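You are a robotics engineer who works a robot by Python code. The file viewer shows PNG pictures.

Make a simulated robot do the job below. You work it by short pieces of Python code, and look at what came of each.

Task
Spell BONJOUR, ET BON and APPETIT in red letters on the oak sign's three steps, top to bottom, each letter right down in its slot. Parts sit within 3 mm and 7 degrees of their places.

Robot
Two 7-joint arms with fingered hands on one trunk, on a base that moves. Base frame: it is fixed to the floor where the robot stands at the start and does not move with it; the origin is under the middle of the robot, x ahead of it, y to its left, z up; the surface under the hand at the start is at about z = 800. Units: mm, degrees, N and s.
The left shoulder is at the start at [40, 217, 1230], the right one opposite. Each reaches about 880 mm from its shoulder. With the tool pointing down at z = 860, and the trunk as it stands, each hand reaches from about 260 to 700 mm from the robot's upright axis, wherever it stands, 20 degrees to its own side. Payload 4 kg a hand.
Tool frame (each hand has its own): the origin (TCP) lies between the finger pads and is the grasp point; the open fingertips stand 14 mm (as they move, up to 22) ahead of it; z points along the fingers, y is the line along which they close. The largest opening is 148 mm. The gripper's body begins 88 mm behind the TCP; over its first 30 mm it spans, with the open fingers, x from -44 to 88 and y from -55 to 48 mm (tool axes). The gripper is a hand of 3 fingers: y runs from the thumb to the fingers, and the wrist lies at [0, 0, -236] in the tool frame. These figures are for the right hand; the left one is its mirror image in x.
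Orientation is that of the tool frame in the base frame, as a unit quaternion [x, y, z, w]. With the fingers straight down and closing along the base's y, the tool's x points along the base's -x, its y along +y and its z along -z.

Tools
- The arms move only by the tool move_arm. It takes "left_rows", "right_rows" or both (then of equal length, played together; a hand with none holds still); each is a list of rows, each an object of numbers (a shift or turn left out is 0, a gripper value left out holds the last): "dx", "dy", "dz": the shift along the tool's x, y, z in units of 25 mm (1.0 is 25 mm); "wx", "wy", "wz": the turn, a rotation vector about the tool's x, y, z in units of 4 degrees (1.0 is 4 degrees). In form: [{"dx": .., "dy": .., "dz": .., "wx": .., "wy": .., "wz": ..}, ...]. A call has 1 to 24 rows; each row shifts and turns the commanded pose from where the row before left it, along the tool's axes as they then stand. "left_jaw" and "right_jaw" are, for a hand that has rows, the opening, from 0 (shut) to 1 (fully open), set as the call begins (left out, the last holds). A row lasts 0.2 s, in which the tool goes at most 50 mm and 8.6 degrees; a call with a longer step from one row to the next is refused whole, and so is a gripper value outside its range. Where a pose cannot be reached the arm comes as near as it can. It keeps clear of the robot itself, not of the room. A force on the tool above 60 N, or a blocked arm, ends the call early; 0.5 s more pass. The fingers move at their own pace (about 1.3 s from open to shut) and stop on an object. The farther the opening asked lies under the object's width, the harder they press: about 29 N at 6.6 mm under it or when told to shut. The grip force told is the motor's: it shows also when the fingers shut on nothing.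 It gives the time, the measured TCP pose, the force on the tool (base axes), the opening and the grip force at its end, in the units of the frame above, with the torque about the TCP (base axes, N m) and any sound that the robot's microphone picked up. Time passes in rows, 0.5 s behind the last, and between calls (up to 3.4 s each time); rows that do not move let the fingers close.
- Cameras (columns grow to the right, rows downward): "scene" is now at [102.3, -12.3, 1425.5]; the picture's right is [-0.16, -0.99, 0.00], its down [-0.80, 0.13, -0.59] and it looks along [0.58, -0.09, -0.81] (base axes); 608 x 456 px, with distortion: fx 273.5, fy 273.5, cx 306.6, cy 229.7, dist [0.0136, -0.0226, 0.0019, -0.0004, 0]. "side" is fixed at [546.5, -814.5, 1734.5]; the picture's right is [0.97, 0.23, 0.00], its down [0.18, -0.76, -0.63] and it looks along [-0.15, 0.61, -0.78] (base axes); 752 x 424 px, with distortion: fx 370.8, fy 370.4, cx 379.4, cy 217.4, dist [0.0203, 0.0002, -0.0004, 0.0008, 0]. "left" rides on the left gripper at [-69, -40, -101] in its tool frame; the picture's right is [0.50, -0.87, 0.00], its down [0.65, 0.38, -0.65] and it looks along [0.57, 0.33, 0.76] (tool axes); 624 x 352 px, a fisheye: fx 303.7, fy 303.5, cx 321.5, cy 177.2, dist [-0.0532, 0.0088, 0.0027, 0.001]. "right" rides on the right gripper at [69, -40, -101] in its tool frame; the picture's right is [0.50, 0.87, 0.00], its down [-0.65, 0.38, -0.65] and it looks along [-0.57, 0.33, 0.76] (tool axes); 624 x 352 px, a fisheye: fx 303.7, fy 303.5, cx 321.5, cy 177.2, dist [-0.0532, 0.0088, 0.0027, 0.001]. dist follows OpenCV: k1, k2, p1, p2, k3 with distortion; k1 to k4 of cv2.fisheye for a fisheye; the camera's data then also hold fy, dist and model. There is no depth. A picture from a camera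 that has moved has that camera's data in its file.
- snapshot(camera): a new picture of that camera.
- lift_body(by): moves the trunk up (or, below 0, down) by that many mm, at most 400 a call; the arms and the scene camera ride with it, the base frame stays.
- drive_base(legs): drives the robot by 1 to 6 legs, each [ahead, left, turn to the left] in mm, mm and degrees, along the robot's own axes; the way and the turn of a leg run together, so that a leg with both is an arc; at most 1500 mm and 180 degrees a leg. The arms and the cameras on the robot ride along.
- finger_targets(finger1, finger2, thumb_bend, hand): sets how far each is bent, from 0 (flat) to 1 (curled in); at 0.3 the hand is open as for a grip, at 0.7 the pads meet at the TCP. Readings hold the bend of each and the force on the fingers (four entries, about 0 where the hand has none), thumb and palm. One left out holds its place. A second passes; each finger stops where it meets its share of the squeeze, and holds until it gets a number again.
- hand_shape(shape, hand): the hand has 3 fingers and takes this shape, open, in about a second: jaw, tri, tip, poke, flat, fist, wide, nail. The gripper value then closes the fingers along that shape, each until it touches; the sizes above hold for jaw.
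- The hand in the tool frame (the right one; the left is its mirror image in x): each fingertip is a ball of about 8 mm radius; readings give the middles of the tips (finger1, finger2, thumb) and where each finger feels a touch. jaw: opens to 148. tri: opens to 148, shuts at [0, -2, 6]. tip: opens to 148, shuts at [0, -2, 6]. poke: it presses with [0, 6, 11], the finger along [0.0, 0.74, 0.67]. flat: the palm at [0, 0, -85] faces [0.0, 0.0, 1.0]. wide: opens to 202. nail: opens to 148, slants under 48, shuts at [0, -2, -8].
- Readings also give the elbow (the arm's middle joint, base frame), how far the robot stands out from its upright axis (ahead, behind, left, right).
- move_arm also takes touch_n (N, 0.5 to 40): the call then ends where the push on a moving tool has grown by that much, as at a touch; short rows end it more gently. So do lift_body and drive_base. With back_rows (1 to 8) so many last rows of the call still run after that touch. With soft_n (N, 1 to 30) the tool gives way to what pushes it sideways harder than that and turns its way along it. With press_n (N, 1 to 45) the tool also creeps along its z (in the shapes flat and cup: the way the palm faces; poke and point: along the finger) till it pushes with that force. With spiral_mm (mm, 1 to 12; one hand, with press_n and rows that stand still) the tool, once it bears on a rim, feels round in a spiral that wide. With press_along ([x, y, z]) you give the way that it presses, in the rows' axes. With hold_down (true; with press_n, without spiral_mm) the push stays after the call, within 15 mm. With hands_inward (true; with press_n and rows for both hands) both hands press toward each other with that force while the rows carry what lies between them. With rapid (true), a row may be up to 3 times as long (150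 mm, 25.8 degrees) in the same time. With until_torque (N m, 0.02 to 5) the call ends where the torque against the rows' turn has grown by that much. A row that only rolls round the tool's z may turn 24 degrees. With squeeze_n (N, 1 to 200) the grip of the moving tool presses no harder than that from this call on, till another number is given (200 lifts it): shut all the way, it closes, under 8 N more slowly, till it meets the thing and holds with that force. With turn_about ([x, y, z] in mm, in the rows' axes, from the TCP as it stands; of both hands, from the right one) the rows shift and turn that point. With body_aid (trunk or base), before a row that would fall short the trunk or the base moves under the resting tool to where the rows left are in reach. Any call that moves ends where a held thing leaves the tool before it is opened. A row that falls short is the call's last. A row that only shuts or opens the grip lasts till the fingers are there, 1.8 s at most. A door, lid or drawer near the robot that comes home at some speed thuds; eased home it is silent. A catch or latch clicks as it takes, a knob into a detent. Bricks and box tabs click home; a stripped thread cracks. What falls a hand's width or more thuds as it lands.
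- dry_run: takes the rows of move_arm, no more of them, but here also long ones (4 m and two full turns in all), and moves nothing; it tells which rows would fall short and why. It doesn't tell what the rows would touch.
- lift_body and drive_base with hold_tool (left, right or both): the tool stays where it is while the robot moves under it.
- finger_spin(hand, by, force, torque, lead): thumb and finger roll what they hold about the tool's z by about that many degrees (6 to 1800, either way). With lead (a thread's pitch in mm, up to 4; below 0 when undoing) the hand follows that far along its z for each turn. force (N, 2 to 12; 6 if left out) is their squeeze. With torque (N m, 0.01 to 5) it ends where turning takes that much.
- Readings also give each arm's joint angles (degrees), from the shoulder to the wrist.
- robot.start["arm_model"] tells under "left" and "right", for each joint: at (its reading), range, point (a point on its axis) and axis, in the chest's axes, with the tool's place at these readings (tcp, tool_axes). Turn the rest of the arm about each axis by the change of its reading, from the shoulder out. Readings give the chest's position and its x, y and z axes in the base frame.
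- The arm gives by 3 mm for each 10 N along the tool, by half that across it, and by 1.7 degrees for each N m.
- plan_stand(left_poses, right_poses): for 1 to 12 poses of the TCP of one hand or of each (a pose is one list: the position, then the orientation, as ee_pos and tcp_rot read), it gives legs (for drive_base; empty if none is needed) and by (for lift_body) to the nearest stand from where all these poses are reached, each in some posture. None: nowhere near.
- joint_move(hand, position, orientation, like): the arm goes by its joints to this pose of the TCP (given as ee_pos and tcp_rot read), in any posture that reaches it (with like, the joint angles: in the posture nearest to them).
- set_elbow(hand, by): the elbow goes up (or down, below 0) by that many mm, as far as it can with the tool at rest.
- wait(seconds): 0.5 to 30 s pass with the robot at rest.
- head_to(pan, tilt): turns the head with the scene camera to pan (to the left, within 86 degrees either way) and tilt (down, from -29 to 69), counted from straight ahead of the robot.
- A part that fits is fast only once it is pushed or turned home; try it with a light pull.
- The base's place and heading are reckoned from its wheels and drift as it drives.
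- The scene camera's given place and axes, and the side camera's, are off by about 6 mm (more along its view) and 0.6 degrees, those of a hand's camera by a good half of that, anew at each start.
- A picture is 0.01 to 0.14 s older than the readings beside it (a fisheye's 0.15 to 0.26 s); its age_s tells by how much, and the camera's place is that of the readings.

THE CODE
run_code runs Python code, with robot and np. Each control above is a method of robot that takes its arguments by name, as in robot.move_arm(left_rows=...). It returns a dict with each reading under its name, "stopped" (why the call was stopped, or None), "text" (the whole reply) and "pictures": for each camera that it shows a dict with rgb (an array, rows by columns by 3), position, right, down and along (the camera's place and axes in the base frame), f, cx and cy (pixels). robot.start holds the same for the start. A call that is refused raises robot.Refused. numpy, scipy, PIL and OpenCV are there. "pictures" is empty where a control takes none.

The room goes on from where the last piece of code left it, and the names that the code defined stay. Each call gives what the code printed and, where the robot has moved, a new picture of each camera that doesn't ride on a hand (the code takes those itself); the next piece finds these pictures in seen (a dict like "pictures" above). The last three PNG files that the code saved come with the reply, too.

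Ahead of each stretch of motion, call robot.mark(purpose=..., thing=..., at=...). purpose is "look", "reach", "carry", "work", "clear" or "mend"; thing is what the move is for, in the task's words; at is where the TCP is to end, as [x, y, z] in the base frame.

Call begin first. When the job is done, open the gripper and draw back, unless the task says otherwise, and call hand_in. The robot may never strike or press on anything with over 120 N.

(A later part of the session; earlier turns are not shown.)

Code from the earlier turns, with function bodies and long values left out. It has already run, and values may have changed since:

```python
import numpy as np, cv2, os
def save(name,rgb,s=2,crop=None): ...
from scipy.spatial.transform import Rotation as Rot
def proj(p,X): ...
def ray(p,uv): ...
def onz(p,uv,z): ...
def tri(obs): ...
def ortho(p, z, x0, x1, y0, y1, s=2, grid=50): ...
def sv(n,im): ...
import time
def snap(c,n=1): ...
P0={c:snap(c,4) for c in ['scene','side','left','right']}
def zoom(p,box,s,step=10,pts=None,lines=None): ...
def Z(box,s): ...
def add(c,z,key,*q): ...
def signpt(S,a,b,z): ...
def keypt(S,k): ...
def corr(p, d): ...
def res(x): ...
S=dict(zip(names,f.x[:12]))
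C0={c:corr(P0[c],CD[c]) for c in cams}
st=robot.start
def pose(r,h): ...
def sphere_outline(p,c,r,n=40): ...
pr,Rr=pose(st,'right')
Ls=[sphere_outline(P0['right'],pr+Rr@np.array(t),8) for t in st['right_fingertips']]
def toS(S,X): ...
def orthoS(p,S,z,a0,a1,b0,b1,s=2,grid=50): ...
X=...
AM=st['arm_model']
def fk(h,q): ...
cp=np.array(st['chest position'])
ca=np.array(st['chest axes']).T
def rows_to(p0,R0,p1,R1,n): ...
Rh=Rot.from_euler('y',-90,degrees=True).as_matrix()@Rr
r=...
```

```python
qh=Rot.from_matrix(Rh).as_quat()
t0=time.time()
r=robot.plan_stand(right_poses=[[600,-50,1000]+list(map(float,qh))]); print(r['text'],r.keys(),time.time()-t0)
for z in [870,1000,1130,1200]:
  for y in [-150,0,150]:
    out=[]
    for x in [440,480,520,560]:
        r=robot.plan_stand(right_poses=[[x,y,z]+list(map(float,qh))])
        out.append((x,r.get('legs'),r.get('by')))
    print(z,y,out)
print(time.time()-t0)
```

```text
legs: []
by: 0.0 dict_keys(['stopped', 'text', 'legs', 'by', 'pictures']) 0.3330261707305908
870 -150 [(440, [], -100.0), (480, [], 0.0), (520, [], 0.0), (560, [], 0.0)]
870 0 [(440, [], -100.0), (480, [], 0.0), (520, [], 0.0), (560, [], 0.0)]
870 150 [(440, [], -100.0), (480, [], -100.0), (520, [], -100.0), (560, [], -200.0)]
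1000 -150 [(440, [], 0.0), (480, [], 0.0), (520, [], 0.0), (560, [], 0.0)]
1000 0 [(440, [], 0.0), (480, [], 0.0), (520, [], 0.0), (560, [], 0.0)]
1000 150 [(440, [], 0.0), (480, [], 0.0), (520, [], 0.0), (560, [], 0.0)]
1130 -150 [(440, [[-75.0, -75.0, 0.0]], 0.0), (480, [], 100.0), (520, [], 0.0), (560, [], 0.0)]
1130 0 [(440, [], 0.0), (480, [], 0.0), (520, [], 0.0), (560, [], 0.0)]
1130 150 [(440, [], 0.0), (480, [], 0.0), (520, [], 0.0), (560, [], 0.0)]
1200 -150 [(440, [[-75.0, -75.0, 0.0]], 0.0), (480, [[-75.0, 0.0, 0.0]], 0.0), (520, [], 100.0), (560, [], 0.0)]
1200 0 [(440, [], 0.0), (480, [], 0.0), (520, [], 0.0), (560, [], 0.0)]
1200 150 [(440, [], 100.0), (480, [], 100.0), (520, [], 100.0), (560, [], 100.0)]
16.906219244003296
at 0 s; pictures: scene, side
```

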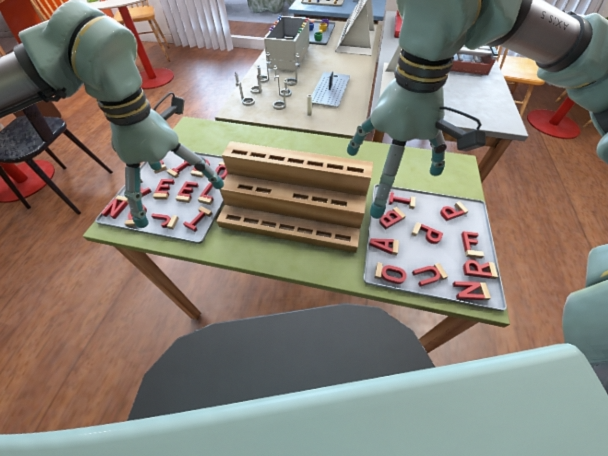

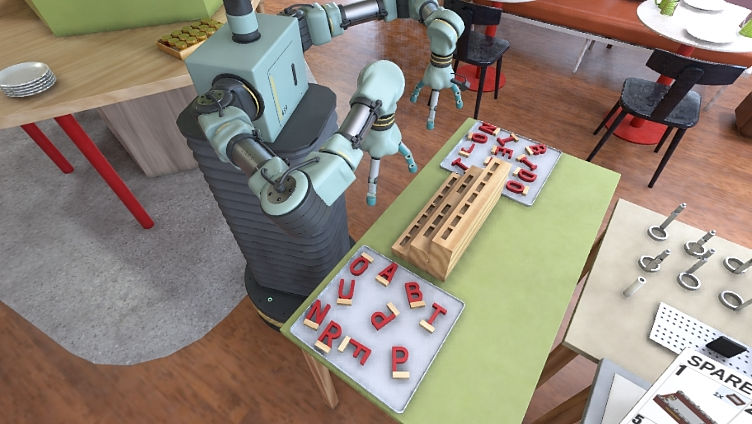

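```python
def rows_path(p0,R0,wps):
    rows=[];p,R=p0,R0
    for (p1,R1,n) in wps:
        rows+=rows_to(p,R,np.array(p1,float),R1,n); p,R=np.array(p1,float),R1
    return rows
for z in [750,850]:
    r=robot.dry_run(right_rows=rows_path(pr,Rr,[((400,-50,z),Rr,4),((200,-50,z),Rr,20)])); print(z,r['text'])
# analytic-ish IK
def rot(ax,a):
    ax=np.asarray(ax,float); K=np.array([[0,-ax[2],ax[1]],[ax[2],0,-ax[0]],[-ax[1],ax[0],0]])
    return np.eye(3)+np.sin(a)*K+(1-np.cos(a))*K@K
ARM={}
for h in ['left','right']:
    m=AM[h]; ARM[h]=dict(ax=[np.array(a)/np.linalg.norm(a) for a in m['axis']],pt=np.array(m['point']),at=np.array(m['at']),lo=np.array(m['range'])[:,0],hi=np.array(m['range'])[:,1],tcp=np.array(m['tcp']),Rt=np.array(m['tool_axes']).T)
    U,_,Vt=np.linalg.svd(ARM[h]['Rt']); ARM[h]['Rt']=U@Vt
def fk(h,q):
    m=ARM[h]; R=np.eye(3); t=np.zeros(3); pts=np.zeros((7,3));axs=np.zeros((7,3))
    for i in range(7):
        ax=m['ax'][i]; pt=m['pt'][i]
        pts[i]=R@pt+t; axs[i]=R@ax
        Ri=rot(ax,np.radians(q[i]-m['at'][i]))
        t=R@(pt-Ri@pt)+t; R=R@Ri
    return R@m['tcp']+t, R@m['Rt'], pts, axs
for h in ['left','right']:
    print(h)
    p_,R_,pts,axs=fk(h,np.zeros(7)); print(p_.round(1),'\n',R_.round(2),'\n',pts.round(1),'\n',axs.round(3))
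```

```text
750 right hand would fall short: row 18, 19, 20, 21, 22, 23, 24 (row 18: the arm would meet the robot's body; short by 11.0 mm and 0.0 degrees; the last pose is in reach with the trunk moved by -400.0 mm; with body_aid the robot looks for a place from which the rows are in reach)
right fingertips at the last pose, as now bent (base frame): [[130.0, -9.0, 744.0], [272.0, -9.0, 744.0], [201.0, -132.0, 744.0]]
850 right hand would fall short: row 18, 19, 20, 21, 22, 23, 24 (row 18: the arm would meet the robot's body; short by 12.0 mm and 0.0 degrees; the last pose is in reach with the trunk moved by -300.0 mm; with body_aid the robot looks for a place from which the rows are in reach)
right fingertips at the last pose, as now bent (base frame): [[129.0, -9.0, 844.0], [271.0, -9.0, 844.0], [200.0, -132.0, 844.0]]
left
[  38.3  216.8 -877.7] 
 [[-0.  1.  0.]
 [ 1.  0. -0.]
 [-0.  0. -1.]] 
 [[  34.4  146.6    1. ]
 [  34.4  216.8    1. ]
 [  34.9  216.8 -108.6]
 [  66.1  216.8 -364.1]
 [  36.3  216.7 -453.1]
 [  37.2  216.8 -642. ]
 [  37.5  216.8 -697. ]] 
 [[ 0.    -1.     0.   ]
 [ 1.     0.     0.004]
 [-0.005  0.     1.   ]
 [ 0.    -1.     0.   ]
 [-0.005  0.     1.   ]
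 [-0.002 -0.866  0.5  ]
 [-0.005  0.     1.   ]]
right
[  38.4 -216.6 -877.7] 
 [[-0.  1.  0.]
 [ 1.  0. -0.]
 [-0.  0. -1.]] 
 [[  34.4 -146.2    1. ]
 [  34.4 -216.4    1. ]
 [  34.9 -216.5 -108.5]
 [  66.2 -216.5 -364.1]
 [  36.6 -216.5 -453.2]
 [  37.4 -216.6 -642. ]
 [  37.6 -216.5 -697. ]] 
 [[ 0.    -1.     0.   ]
 [-1.    -0.    -0.005]
 [ 0.005 -0.    -1.   ]
 [-0.    -1.     0.   ]
 [ 0.005 -0.    -1.   ]
 [ 0.002 -0.866 -0.5  ]
 [ 0.005 -0.    -1.   ]]
at 0 s; pictures: scene, side
```

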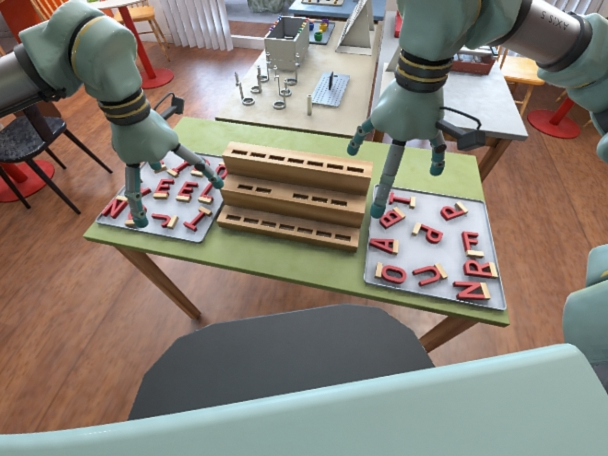

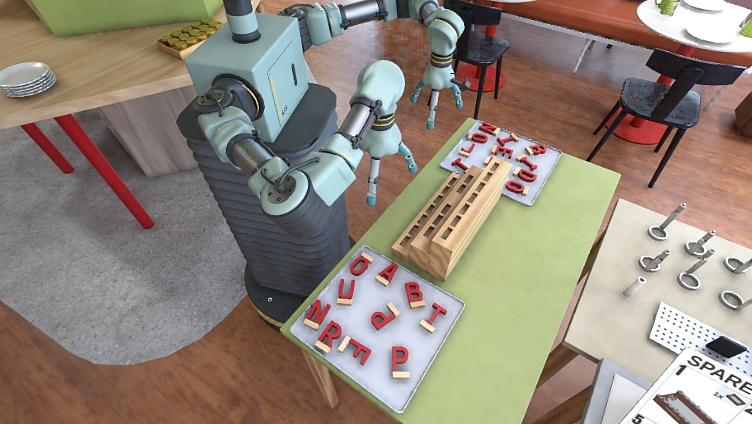

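```python
# idealised right arm in chest frame; left is mirrored
SH=np.array([40.,-216.6,1.]); MIR=np.diag([1,-1,1.]); MX=np.diag([-1,1,1.])
AX=np.array([[0,-1,0],[-1,0,0],[0,0,-1],[0,-1,0],[0,0,-1],[0,-.8660254,-.5],[0,0,-1.]])
E0=np.array([30.,0,-365.]); W0=np.array([0,0,-643.]); RT0=np.array([[0,1,0],[1,0,0],[0,0,-1.]])
LO=ARM['right']['lo']; HI=ARM['right']['hi']
def fk2(h,q):
    q=np.radians(q); R3=rot(AX[0],q[0])@rot(AX[1],q[1])@rot(AX[2],q[2]); R4=R3@rot(AX[3],q[3])
    E=SH+R3@E0; W=E+R4@(W0-E0); R=R4@rot(AX[4],q[4])@rot(AX[5],q[5])@rot(AX[6],q[6])@RT0
    p=W+236*R[:,2]
    if h=='left': return MIR@p,MIR@R@MX,MIR@E,MIR@W
    return p,R,E,W
for h in ['left','right']:
    q=np.array(st[h+'_joint angles']); a=fk2(h,q); print(cp+ca@a[0],(ca@a[1]).round(2),cp+ca@a[2])
def wrap(a): return (a+180)%360-180
def ik(h,p,R,psi,br):
    # chest frame; psi deg: 0 elbow down, 90 elbow out; br +1/-1 sign of q6
    if h=='left': p=MIR@p; R=MIR@R@MX
    W=p-236*R[:,2]-SH; d=np.linalg.norm(W); l1=np.linalg.norm(E0); l2=np.linalg.norm(W0-E0)
    c=(d*d-l1*l1-l2*l2)/(2*l1*l2)
    if abs(c)>=1: return None
    q4=np.arccos(c)+np.arctan2(30,365)+np.arctan2(30,278)
    w0=E0+rot(AX[3],q4)@(W0-E0)
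    n=W/d; dn=np.array([0,0,-1.])-n*(-n[2]); dn/=np.linalg.norm(dn); out=np.cross(dn,n)
    e=np.cos(np.radians(psi))*dn+np.sin(np.radians(psi))*out
    n0=w0/d; e0=E0-n0*(E0@n0); e0/=np.linalg.norm(e0)
    R3=np.c_[n,e,np.cross(n,e)]@np.c_[n0,e0,np.cross(n0,e0)].T
    v=R3@np.array([0,0,-1.]); q2=np.arcsin(-v[1]); q1=np.arctan2(v[0],-v[2])
    M=(rot(AX[0],q1)@rot(AX[1],q2)).T@R3; q3=-np.arctan2(M[1,0],M[0,0])
    M=(R3@rot(AX[3],q4)).T@R@RT0.T
    z=M@np.array([0,0,-1.]); c6=(-z[2]-.25)/.75
    if c6<-1: return None
    q6=br*np.arccos(min(c6,1)); z6=rot(AX[5],q6)@np.array([0,0,-1.])
    q5=-(np.arctan2(z[1],z[0])-np.arctan2(z6[1],z6[0]))
    M7=(rot(AX[4],q5)@rot(AX[5],q6)).T@M; q7=-np.arctan2(M7[1,0],M7[0,0])
    return wrap(np.degrees([q1,q2,q3,q4,q5,q6,q7]))
np.set_printoptions(suppress=True,linewidth=170,precision=2)
pc=ca.T@(pr-cp)
for psi in [60,90,105]:
    for br in [1,-1]:
        q=ik('right',pc,ca.T@Rr,psi,br); print(psi,br,q,fk2('right',q)[0]-pc,fk2('right',q)[2])
print('place')
for tgt in [(540,-150,-360),(540,0,-360),(540,150,-360),(660,0,-230)]:
  for psi in [20,45,70,95]:
    for br in [1,-1]:
        q=ik('right',np.array(tgt,float),Rh,psi,br); print(tgt,psi,br,q.round(),fk2('right',q)[2].round())
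```

```text
[ 489.04188477  178.72721422 1061.44078267] [[-1.  0. -0.]
 [ 0.  1.  0.]
 [ 0.  0. -1.]] [ 347.4903501   418.04773859 1269.71064715]
[ 405.48171048 -198.93156503 1119.30773784] [[-1. -0. -0.]
 [-0.  1.  0.]
 [ 0.  0. -1.]] [ 322.10685973 -452.60353069 1272.23039275]
Traceback (most recent call last):
  File "code10", line 41, in <module>
    q=ik('right',pc,ca.T@Rr,psi,br); print(psi,br,q,fk2('right',q)[0]-pc,fk2('right',q)[2])
                                                    ~~~^^^^^^^^^^^
  File "code10", line 8, in fk2
    q=np.radians(q); R3=rot(AX[0],q[0])@rot(AX[1],q[1])@rot(AX[2],q[2]); R4=R3@rot(AX[3],q[3])
TypeError: loop of ufunc does not support argument 0 of type NoneType which has no callable radians method
at 0 s; pictures: none, as the robot has not moved
```

```python
for psi in [75,90,105]:
    for br in [1,-1]:
        q=ik('right',pc,ca.T@Rr,psi,br)
        if q is not None: print(psi,br,q,fk2('right',q)[0]-pc,fk2('right',q)[2])
print('pick')
for tgt in [(450,-280,-300),(450,-500,-300),(600,-300,-300),(600,-450,-300)]:
  for psi in [20,45,70,95]:
    for br in [1,-1]:
        q=ik('right',np.array(tgt,float),Rr,psi,br)
        if q is not None: print(tgt,psi,br,q.round(),fk2('right',q)[2].round())
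print('place')
for tgt in [(540,-150,-250),(540,0,-250),(540,150,-250),(660,0,-120)]:
  for psi in [20,45,70,95]:
    for br in [1,-1]:
        q=ik('right',np.array(tgt,float),Rh,psi,br)
        if q is not None: print(tgt,psi,br,q.round(),fk2('right',q)[2].round())
```

```text
75 1 [  93.21   43.22  -67.79  119.26 -130.8   141.91  113.68] [-0. -0.  0.] [ 323.91 -446.32   28.28]
75 -1 [  93.21   43.22  -67.79  119.26  159.97 -141.91   44.45] [-0. -0.  0.] [ 323.91 -446.32   28.28]
90 1 [ 108.56   45.53  -88.56  119.26 -111.57  118.68  124.78] [-0. -0.  0.] [ 302.42 -456.08   89.93]
90 -1 [ 108.56   45.53  -88.56  119.26  148.72 -118.68   25.07] [-0. -0.  0.] [ 302.42 -456.08   89.93]
105 1 [ 124.13   43.76 -109.54  119.26  -97.23   99.94  129.08] [0. 0. 0.] [ 280.03 -448.62  151.58]
105 -1 [ 124.13   43.76 -109.54  119.26  144.3   -99.94   10.61] [0. 0. 0.] [ 280.03 -448.62  151.58]
pick
(450, -280, -300) 70 1 [  57.   50.  -56.  111. -155.  131.   95.] [ 264. -479. -123.]
(450, -280, -300) 70 -1 [  57.   50.  -56.  111.  121. -131.   11.] [ 264. -479. -123.]
(450, -280, -300) 95 1 [  85.   54.  -96.  111. -126.   98.  117.] [ 277. -495.  -21.]
(450, -280, -300) 95 -1 [ 85.  54. -96. 111. 114. -98.  -3.] [ 277. -495.  -21.]
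(450, -500, -300) 45 1 [ 34.  50.  -7.  89. 158. 165.  19.] [ 196. -495. -178.]
(450, -500, -300) 45 -1 [  34.   50.   -7.   89.  127. -165.  -11.] [ 196. -495. -178.]
(450, -500, -300) 70 1 [  44.   65.  -35.   89. -153.  126.   60.] [ 177. -539. -106.]
(450, -500, -300) 70 -1 [  44.   65.  -35.   89.  116. -126.  -32.] [ 177. -539. -106.]
(450, -500, -300) 95 1 [  81.   72.  -90.   89. -123.   98.   78.] [ 180. -554.  -21.]
(450, -500, -300) 95 -1 [ 81.  72. -90.  89. 117. -98. -43.] [ 180. -554.  -21.]
(600, -300, -300) 20 1 [ 55.  16. -13.  67. 120. 173.  13.] [ 345. -314. -176.]
(600, -300, -300) 20 -1 [  55.   16.  -13.   67.  106. -173.   -1.] [ 345. -314. -176.]
(600, -300, -300) 45 1 [ 60.  27. -37.  67. 172. 143.  53.] [ 341. -368. -142.]
(600, -300, -300) 45 -1 [  60.   27.  -37.   67.  105. -143.  -14.] [ 341. -368. -142.]
(600, -300, -300) 70 1 [  71.   35.  -64.   67. -151.  120.   77.] [ 342. -403.  -88.]
(600, -300, -300) 70 -1 [  71.   35.  -64.   67.  111. -120.  -21.] [ 342. -403.  -88.]
(600, -300, -300) 95 1 [  86.   37.  -95.   67. -120.   98.   90.] [ 348. -413.  -24.]
(600, -300, -300) 95 -1 [ 86.  37. -95.  67. 120. -98. -30.] [ 348. -413.  -24.]
(600, -450, -300) 20 1 [ 61.  27.  -8.  49. 145. 143.  21.] [ 339. -380. -133.]
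(600, -450, -300) 20 -1 [  61.   27.   -8.   49.   77. -143.  -47.] [ 339. -380. -133.]
(600, -450, -300) 45 1 [ 64.  36. -33.  49. 179. 131.  40.] [ 327. -415. -109.]
(600, -450, -300) 45 -1 [  64.   36.  -33.   49.   94. -131.  -45.] [ 327. -415. -109.]
(600, -450, -300) 70 1 [  73.   42.  -62.   49. -149.  115.   55.] [ 322. -439.  -72.]
(600, -450, -300) 70 -1 [  73.   42.  -62.   49.  108. -115.  -48.] [ 322. -439.  -72.]
(600, -450, -300) 95 1 [  85.   44.  -93.   49. -119.   99.   65.] [ 324. -446.  -27.]
(600, -450, -300) 95 -1 [ 85.  44. -93.  49. 122. -99. -54.] [ 324. -446.  -27.]
place
(540, -150, -250) 20 1 [  4.  15. -28. 123. 126.  52. 124.] [  89. -295. -353.]
(540, -150, -250) 20 -1 [  4.  15. -28. 123. -27. -52. -29.] [  89. -295. -353.]
(540, -150, -250) 45 1 [ 16.  29. -49. 123. 114.  72. 140.] [ 151. -376. -309.]
(540, -150, -250) 45 -1 [ 16.  29. -49. 123. -27. -72.  -0.] [ 151. -376. -309.]
(540, -150, -250) 70 1 [ 37.  38. -77. 123. 107.  94. 149.] [ 227. -419. -240.]
(540, -150, -250) 70 -1 [ 37.  38. -77. 123. -17. -94.  25.] [ 227. -419. -240.]
(540, -150, -250) 95 1 [  61.   37. -108.  123.  102.  116.  156.] [ 303. -415. -159.]
(540, -150, -250) 95 -1 [  61.   37. -108.  123.   -0. -116.   54.] [ 303. -415. -159.]
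(540, 0, -250) 20 1 [ 17.   5. -53. 110. 102.  74. 130.] [ 163. -222. -344.]
(540, 0, -250) 20 -1 [ 17.   5. -53. 110. -37. -74.  -9.] [ 163. -222. -344.]
(540, 0, -250) 45 1 [ 33.  13. -73. 110.  99.  98. 135.] [ 243. -268. -299.]
(540, 0, -250) 45 -1 [ 33.  13. -73. 110. -21. -98.  14.] [ 243. -268. -299.]
(540, 0, -250) 70 1 [ 51.  14. -95. 110.  98. 121. 139.] [ 318. -279. -229.]
(540, 0, -250) 70 -1 [  51.   14.  -95.  110.    1. -121.   41.] [ 318. -279. -229.]
(540, 0, -250) 95 1 [  68.   10. -117.  110.  100.  142.  144.] [ 374. -251. -146.]
(540, 0, -250) 95 -1 [  68.   10. -117.  110.   30. -142.   75.] [ 374. -251. -146.]
(540, 150, -250) 20 1 [ 26. -14. -65.  85.  91.  84. 137.] [ 202. -104. -307.]
(540, 150, -250) 20 -1 [ 26. -14. -65.  85. -41. -84.   5.] [ 202. -104. -307.]
(540, 150, -250) 45 1 [ 40. -10. -82.  85.  96. 106. 138.] [ 271. -127. -269.]
(540, 150, -250) 45 -1 [  40.  -10.  -82.   85.  -17. -106.   24.] [ 271. -127. -269.]
(540, 150, -250) 70 1 [  55.  -10. -100.   85.  103.  124.  142.] [ 327. -126. -207.]
(540, 150, -250) 70 -1 [  55.  -10. -100.   85.   10. -124.   49.] [ 327. -126. -207.]
(540, 150, -250) 95 1 [  69.  -14. -117.   85.  116.  137.  151.] [ 359. -100. -136.]
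(540, 150, -250) 95 -1 [  69.  -14. -117.   85.   39. -137.   75.] [ 359. -100. -136.]
(660, 0, -120) 20 1 [ 36.  -4. -39. 102. 122.  73. 112.] [ 273. -173. -278.]
(660, 0, -120) 20 -1 [ 36.  -4. -39. 102. -17. -73. -27.] [ 273. -173. -278.]
(660, 0, -120) 45 1 [ 49.   7. -58. 102. 122.  89. 126.] [ 325. -238. -228.]
(660, 0, -120) 45 -1 [ 49.   7. -58. 102.  -6. -89.  -2.] [ 325. -238. -228.]
(660, 0, -120) 70 1 [ 65.  13. -80. 102. 126. 102. 140.] [ 369. -273. -149.]
(660, 0, -120) 70 -1 [  65.   13.  -80.  102.    9. -102.   23.] [ 369. -273. -149.]
(660, 0, -120) 95 1 [  82.   13. -102.  102.  134.  110.  156.] [ 398. -271.  -56.]
(660, 0, -120) 95 -1 [  82.   13. -102.  102.   25. -110.   48.] [ 398. -271.  -56.]
at 0 s; pictures: none, as the robot has not moved
```

```python
# work in sign frame W: x=b (depth), y=-a, z up
def seg_pts(A,B,n=6): return A+(B-A)*np.linspace(0,1,n)[:,None]
def dbox(P,lo,hi):
    d=np.maximum(np.maximum(np.array(lo)-P,P-np.array(hi)),0); return np.linalg.norm(d,axis=1)
def dcol(P): # chest frame, column with rounded corners + chest
    r=70; q=np.c_[np.maximum(np.abs(P[:,0])-(213-r),0),np.maximum(np.abs(P[:,1])-(162-r),0)]
    dr=np.maximum(np.linalg.norm(q,axis=1)-r,0); dz=np.maximum(P[:,2]+126,0)
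    return np.minimum(np.hypot(dr,dz),dbox(P,[-110,-120,-128],[118,120,100]))
def clear(h,q,stand):
    p,R,E,W=fk2(h,q); S_=SH*[1,1 if h=='right' else -1,1]
    P_=np.vstack([seg_pts(S_+(E-S_)*.5,E,4),seg_pts(E,W,7)]); rad=np.r_[55,55,58,68,68,58,52,50,50,55,60]
    c1=(dcol(P_)-rad).min()
    Pw=P_+np.array([stand[1],-stand[0],stand[2]])
    c2=(np.minimum(dbox(Pw,[-110,-550,760],[500,550,825]),np.minimum(dbox(Pw,[120,-195,800],[180,195,1026]),dbox(Pw,[60,-195,800],[120,195,960])))-rad).min()
    return c1,c2
def feas(h,pw,R,stand,br=-1):
    pc=np.array(pw,float)-np.array([stand[1],-stand[0],stand[2]]); ok=[]
    for psi in range(0,141,10):
        q=ik(h,pc,R,psi,br)
        if q is None: continue
        m=np.minimum(q-LO,HI-q)[:6].min(); c1,c2=clear(h,q,stand)
        if m>3 and c1>0 and c2>10 and q[3]>28: ok.append(psi)
    return (ok[0],ok[-1]) if ok else None
Rd=np.diag([-1.,1,-1]); Rh=np.array([[0,0,1],[0,1,0],[-1,0,0.]])
picks={'left':{'B':(-497,200),'I':(-407,190),'Of':(-258,205),'E1':(-412,105),'T2':(-470,70),'N':(-500,-5),'J':(-365,-12),'T1':(-258,-15)},
'right':{'T':(285,205),'Pf':(440,188),'B':(277,128),'P2':(390,98),'R':(490,15),'A':(255,35),'O':(285,-47),'N':(465,-52)}}
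for stand in [(-30,-410,1070),(-30,-410,1120),(-30,-415,1160),(0,-525,1070),(0,-525,1120)]:
    print('STAND',stand)
    for h in picks:
        print(' ',h,{k:feas(h,(b,-a,826),Rd,stand) for k,(a,b) in picks[h].items()})
        for row,(b,z) in {'top':(128,1000),'mid':(68,935),'bot':(9,870)}.items():
            if (stand[1]>-450)!=(row=='top'): continue
            print('    ',row,[(a,feas(h,(b,-a,z),Rh,stand),feas(h,(b-22,-a,z),Rh,stand)) for a in (-152,-50,50,152)])
```

```text
STAND (-30, -410, 1070)
  left {'B': (0, 130), 'I': (40, 130), 'Of': (40, 140), 'E1': (60, 120), 'T2': (60, 120), 'N': (60, 100), 'J': (70, 110), 'T1': (70, 120)}
     top [(-152, (70, 140), None), (-50, (70, 140), (70, 140)), (50, (70, 140), (70, 140)), (152, (70, 110), (70, 100))]
  right {'T': (40, 130), 'Pf': (0, 130), 'B': (60, 130), 'P2': (60, 120), 'R': (60, 100), 'A': (60, 120), 'O': (70, 110), 'N': (60, 90)}
     top [(-152, (60, 130), (70, 130)), (-50, (70, 140), (70, 140)), (50, (70, 140), (70, 140)), (152, None, None)]
STAND (-30, -410, 1120)
  left {'B': (0, 130), 'I': (20, 130), 'Of': (30, 140), 'E1': (50, 120), 'T2': (50, 120), 'N': (60, 110), 'J': (60, 120), 'T1': (60, 130)}
     top [(-152, (20, 130), (20, 110)), (-50, (60, 140), (60, 80)), (50, (60, 140), (70, 140)), (152, (80, 100), (80, 100))]
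  right {'T': (20, 130), 'Pf': (0, 130), 'B': (50, 130), 'P2': (50, 120), 'R': (50, 110), 'A': (60, 120), 'O': (60, 110), 'N': (60, 100)}
     top [(-152, (70, 130), (70, 120)), (-50, (60, 140), (60, 140)), (50, (20, 140), (30, 90)), (152, (10, 130), None)]
STAND (-30, -415, 1160)
  left {'B': (0, 140), 'I': (0, 130), 'Of': (0, 140), 'E1': (40, 130), 'T2': (50, 120), 'N': (50, 110), 'J': (60, 120), 'T1': (60, 130)}
     top [(-152, (20, 130), (20, 120)), (-50, (30, 140), (60, 90)), (50, (60, 140), (70, 130)), (152, (80, 100), (80, 100))]
  right {'T': (0, 130), 'Pf': (0, 140), 'B': (40, 130), 'P2': (40, 130), 'R': (50, 120), 'A': (60, 120), 'O': (60, 120), 'N': (50, 110)}
     top [(-152, (70, 120), (80, 120)), (-50, (50, 140), (60, 140)), (50, (20, 130), (30, 100)), (152, (10, 130), (10, 130))]
STAND (0, -525, 1070)
  left {'B': None, 'I': None, 'Of': None, 'E1': (0, 130), 'T2': (0, 130), 'N': (50, 120), 'J': (60, 120), 'T1': (60, 130)}
     mid [(-152, (10, 130), (10, 130)), (-50, (20, 140), (20, 140)), (50, (50, 140), (50, 140)), (152, (70, 120), (70, 120))]
     bot [(-152, (10, 130), (20, 120)), (-50, (30, 110), (50, 90)), (50, (50, 140), (50, 80)), (152, (90, 110), (90, 110))]
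  right {'T': None, 'Pf': None, 'B': (0, 140), 'P2': (20, 130), 'R': (50, 120), 'A': (60, 130), 'O': (60, 120), 'N': (60, 110)}
     mid [(-152, (70, 120), (70, 120)), (-50, (50, 140), (50, 140)), (50, (20, 140), (20, 140)), (152, (10, 130), (10, 130))]
     bot [(-152, (90, 110), (90, 110)), (-50, (50, 140), (50, 80)), (50, (30, 110), (50, 90)), (152, (10, 130), (20, 120))]
STAND (0, -525, 1120)
  left {'B': None, 'I': None, 'Of': None, 'E1': (0, 130), 'T2': (0, 130), 'N': (40, 120), 'J': (50, 120), 'T1': (60, 130)}
     mid [(-152, (10, 130), (10, 130)), (-50, (20, 130), (20, 130)), (50, (50, 140), (50, 140)), (152, (80, 120), (80, 120))]
     bot [(-152, (20, 130), (20, 120)), (-50, (40, 120), (50, 100)), (50, (40, 130), (50, 90)), (152, (100, 110), (100, 100))]
  right {'T': None, 'Pf': None, 'B': (0, 140), 'P2': (0, 130), 'R': (30, 130), 'A': (50, 130), 'O': (60, 130), 'N': (50, 120)}
     mid [(-152, (80, 120), (80, 120)), (-50, (50, 140), (50, 140)), (50, (20, 130), (20, 130)), (152, (10, 130), (10, 130))]
     bot [(-152, (100, 110), (100, 100)), (-50, (40, 130), (50, 90)), (50, (40, 120), (50, 100)), (152, (20, 130), (20, 120))]
at 0 s; pictures: none, as the robot has not moved
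```

```python
zt=S['z0']+14
sv('a.png',orthoS(C0['side'],S,zt,220,560,-90,250,4,grid=50))
sv('b.png',orthoS(C0['right'],S,zt,220,520,0,250,5,grid=50))
cl=onz(P0['left'],[(115,25)],zt); print(toS(S,cl))
sv('c.png',orthoS(P0['left'],S,zt,-560,-260,-80,50,5,grid=50))
```

```text
[[-433.54  -14.83  823.97]]
at 0 s; pictures: a.png, b.png, c.png
```

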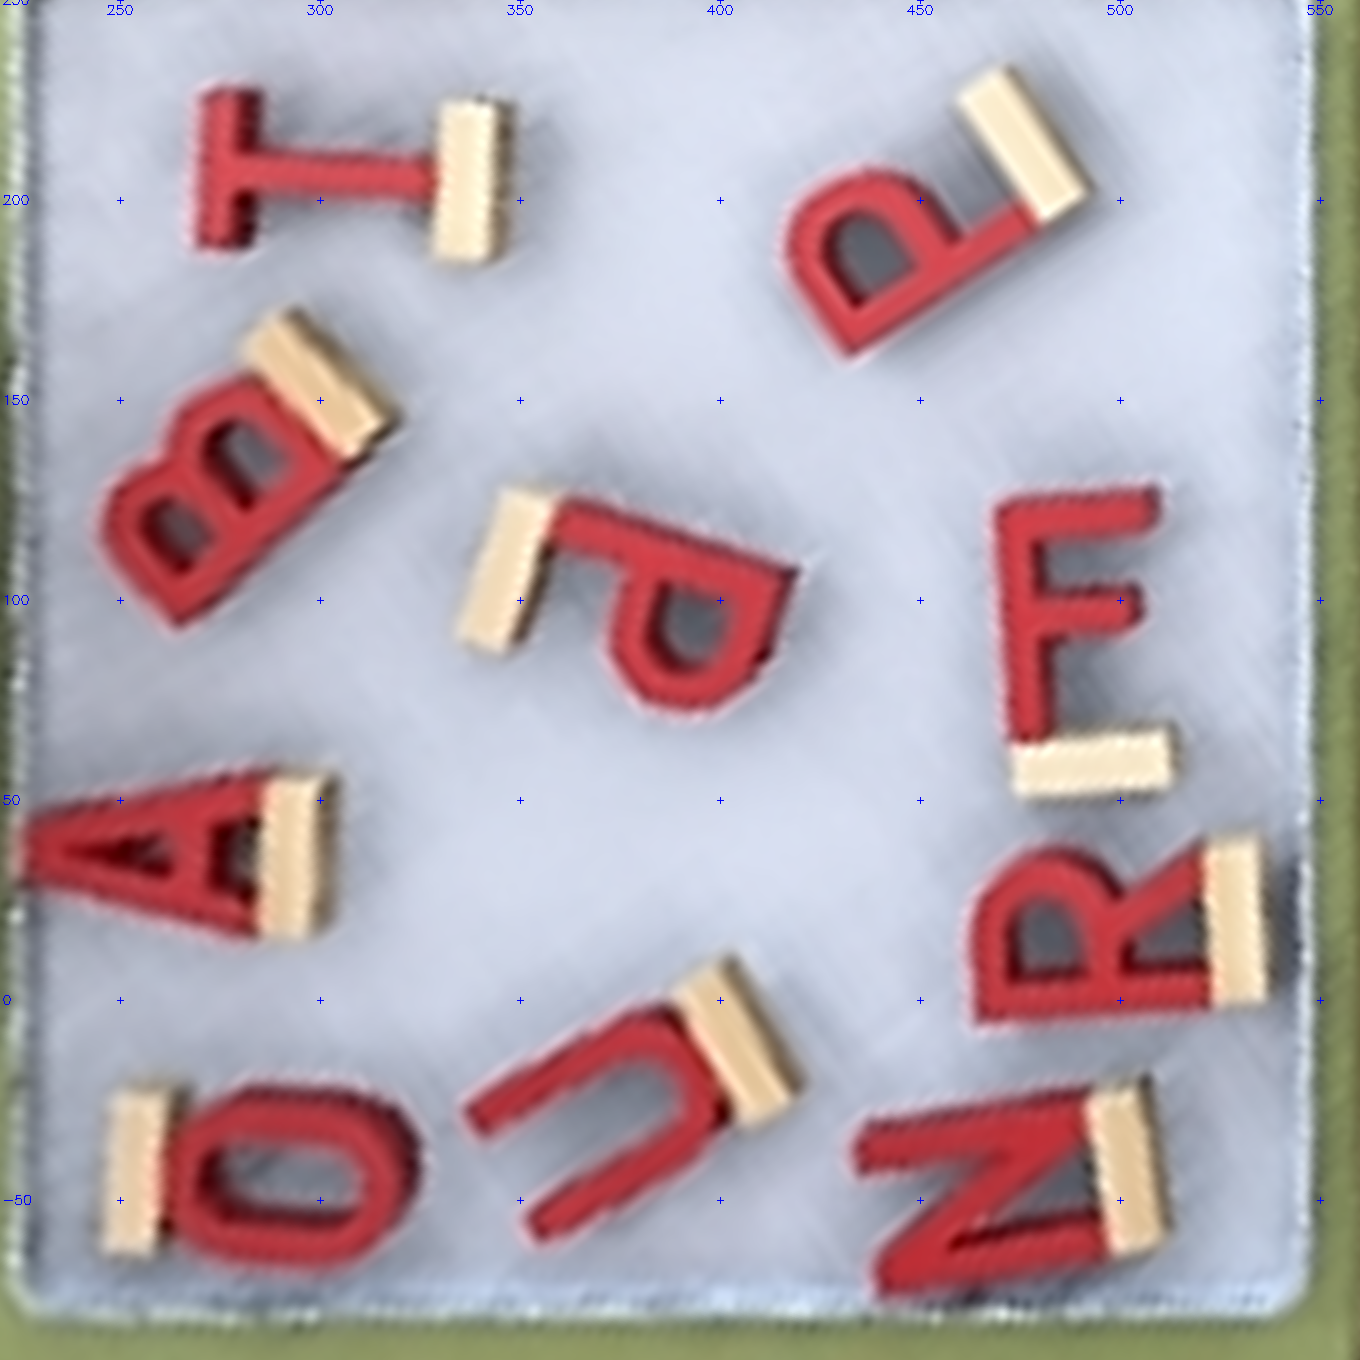

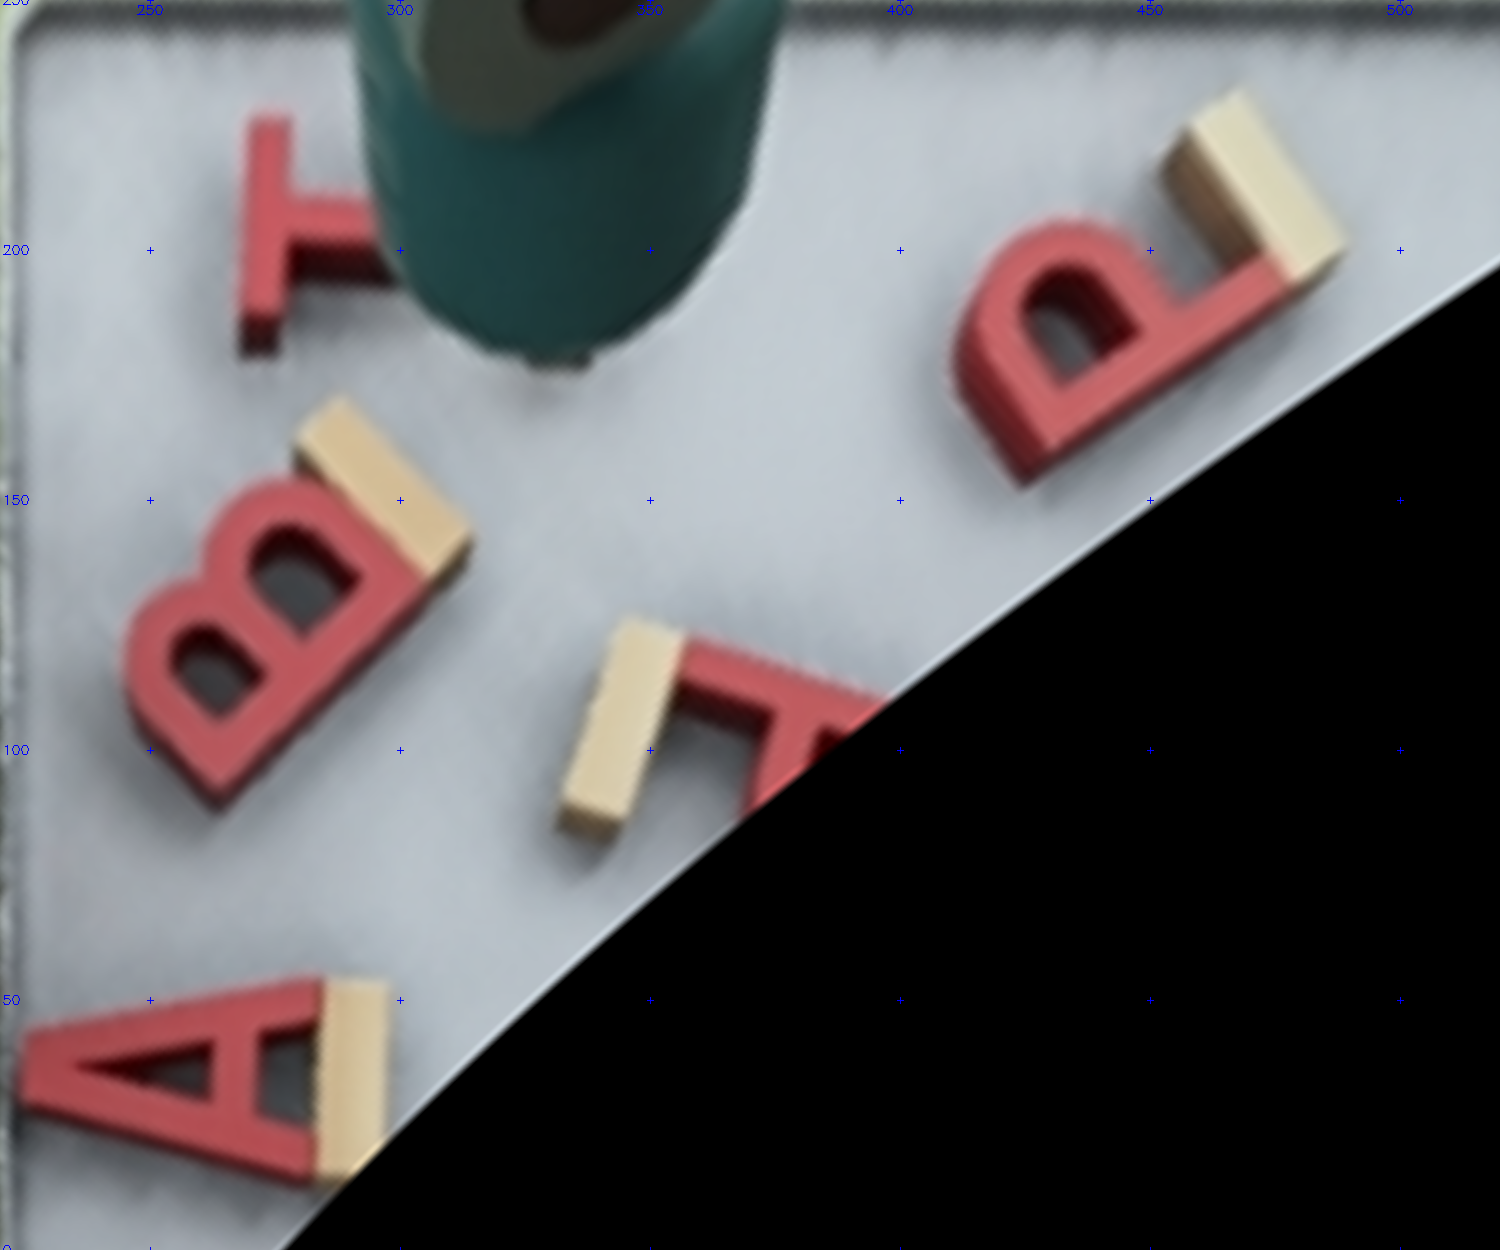

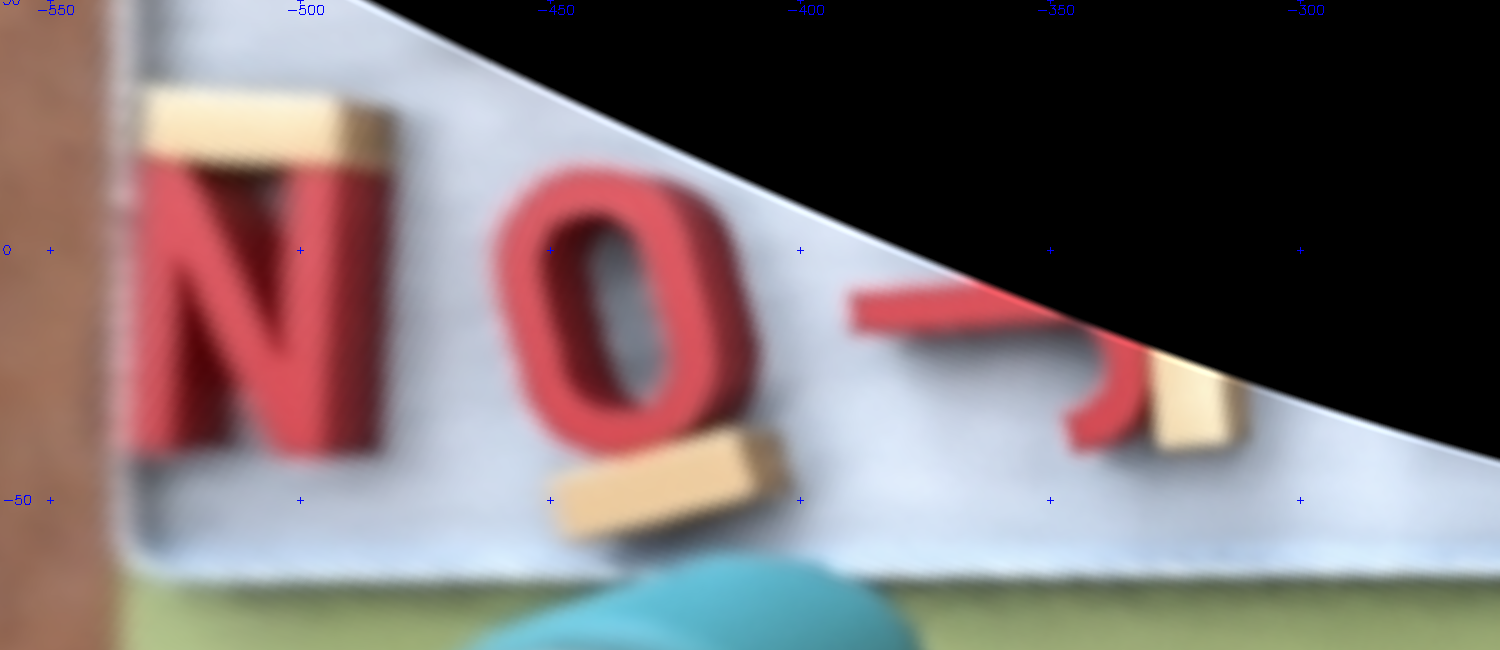

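```python
from scipy import ndimage as ndi
def arc(cx,cy,r,a0,a1,n=17):
    t=np.radians(np.linspace(a0,a1,n)); return [(cx+r*np.cos(a),cy+r*np.sin(a)) for a in t]
FW,FH,TH=39.,14.,12.
LET={}
LET['T']=[[(-4.5,0),(4.5,0),(4.5,51),(20,51),(20,60),(-20,60),(-20,51),(-4.5,51)]]
LET['I']=[[(-13,0),(13,0),(13,9),(4.5,9),(4.5,51),(13,51),(13,60),(-13,60),(-13,51),(-4.5,51),(-4.5,9),(-13,9)]]
LET['E']=[[(-20,0),(20,0),(20,9),(-11,9),(-11,25.5),(14,25.5),(14,34.5),(-11,34.5),(-11,51),(20,51),(20,60),(-20,60)]]
LET['F']=[[(-20,0),(-11,0),(-11,25.5),(14,25.5),(14,34.5),(-11,34.5),(-11,51),(20,51),(20,60),(-20,60)]]
LET['L']=[[(-20,0),(20,0),(20,9),(-11,9),(-11,60),(-20,60)]]
LET['O']=[arc(0,20,20,180,360)+arc(0,40,20,0,180),(arc(0,20,11,180,360)+arc(0,40,11,0,180))[::-1]]
LET['D']=[[(-20,0)]+arc(0,20,20,270,360,9)+arc(0,40,20,0,90,9)+[(-20,60)],([(-11,9)]+arc(0,20,11,270,360,9)+arc(0,40,11,0,90,9)+[(-11,51)])[::-1]]
LET['U']=[arc(0,20,20,180,360)+[(20,60),(11,60)]+arc(0,20,11,360,180)+[(-11,60),(-20,60)]]
LET['J']=[arc(0,20,20,190,360)+[(20,60),(11,60)]+arc(0,20,11,360,190)]
LET['P']=[[(-20,0),(-11,0),(-11,24)]+arc(2,42,18,-90,90)+[(-20,60)],([(-11,33)]+arc(2,42,9,-90,90)+[(-11,51)])[::-1]]
LET['R']=[[(-20,0),(-11,0),(-11,24),(-3,24),(10,0),(20.3,0),(6.9,24.7)]+arc(2,42,18,-70,90)+[(-20,60)],([(-11,33)]+arc(2,42,9,-90,90)+[(-11,51)])[::-1]]
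LET['B']=[[(-20,0)]+arc(2,18,18,-90,46,13)+arc(2,43.5,16.5,-40,90,13)+[(-20,60)],([(-11,9)]+arc(2,18,9,-90,90)+[(-11,27)])[::-1],([(-11,36)]+arc(2,43.5,7.5,-90,90)+[(-11,51)])[::-1]]
LET['A']=[[(-20.3,0),(-11,0),(-8.3,12),(8.3,12),(11,0),(20.3,0),(7,60),(-7,60)],[(-6.3,21),(0,49),(6.3,21)]]
LET['N']=[[(-20,0),(-11,0),(-11,42),(9.6,0),(20,0),(20,60),(11,60),(11,18),(-9.6,60),(-20,60)]]
def foot(): return [(-FW/2,-FH),(FW/2,-FH),(FW/2,0),(-FW/2,0)]
# tray items in sign frame: (type, a, b of the point (0,0), angle of the letter's x axis in the a-b plane)
IT={'Tr':('T',327,205,88),'Pf':('P',469,210,124),'Br':('B',291,149,135),'P2':('P',351,104,-108),'F':('F',493,65,3),'A':('A',284,34,87),'R':('R',522,19,92),'Or':('O',262,-45,-91),'U':('U',393,-13,121),'Nr':('N',495,-42,97),
'Nl':('N',-511,18,178),'On':('O',-432,-42,15),'J':('J',-330,-21,93),'T1':('T',-251,31,162),'T2':('T',-503,94,-133),'E1':('E',-403,72,10),'E2':('E',-335,75,3),'L':('L',-268,80,-1),'Bl':('B',-478,180,42),'I':('I',-414,168,-20),'D':('D',-341,187,0),'Of':('O',-264,233,182)}
def polys2d(k,it=None):
    t,a,b,th=it or IT[k]; c,s=np.cos(np.radians(th)),np.sin(np.radians(th)); M=np.array([[c,-s],[s,c]])
    return [np.array(q)@M.T+[a,b] for q in LET[t]+[foot()]]
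def drawS(im,a0,b1,s,keys,col=(0,255,255)):
    for k in keys:
        for q in polys2d(k):
            cv2.polylines(im,[np.round((np.c_[q[:,0]-a0,b1-q[:,1]]*s-.5)*16).astype(np.int32)],True,col,1,cv2.LINE_AA,4)
    return im
sv('a.png',drawS(orthoS(C0['side'],S,zt,220,560,-90,250,4),220,250,4,IT))
sv('b.png',drawS(orthoS(C0['right'],S,zt,220,520,0,250,5),220,250,5,IT))
sv('c.png',np.hstack([drawS(orthoS(C0[c],S,zt,-550,-200,-80,290,2.4),-550,290,2.4,IT) for c in ['scene','side']]))
```

```text
at 0 s; pictures: a.png, b.png, c.png
```

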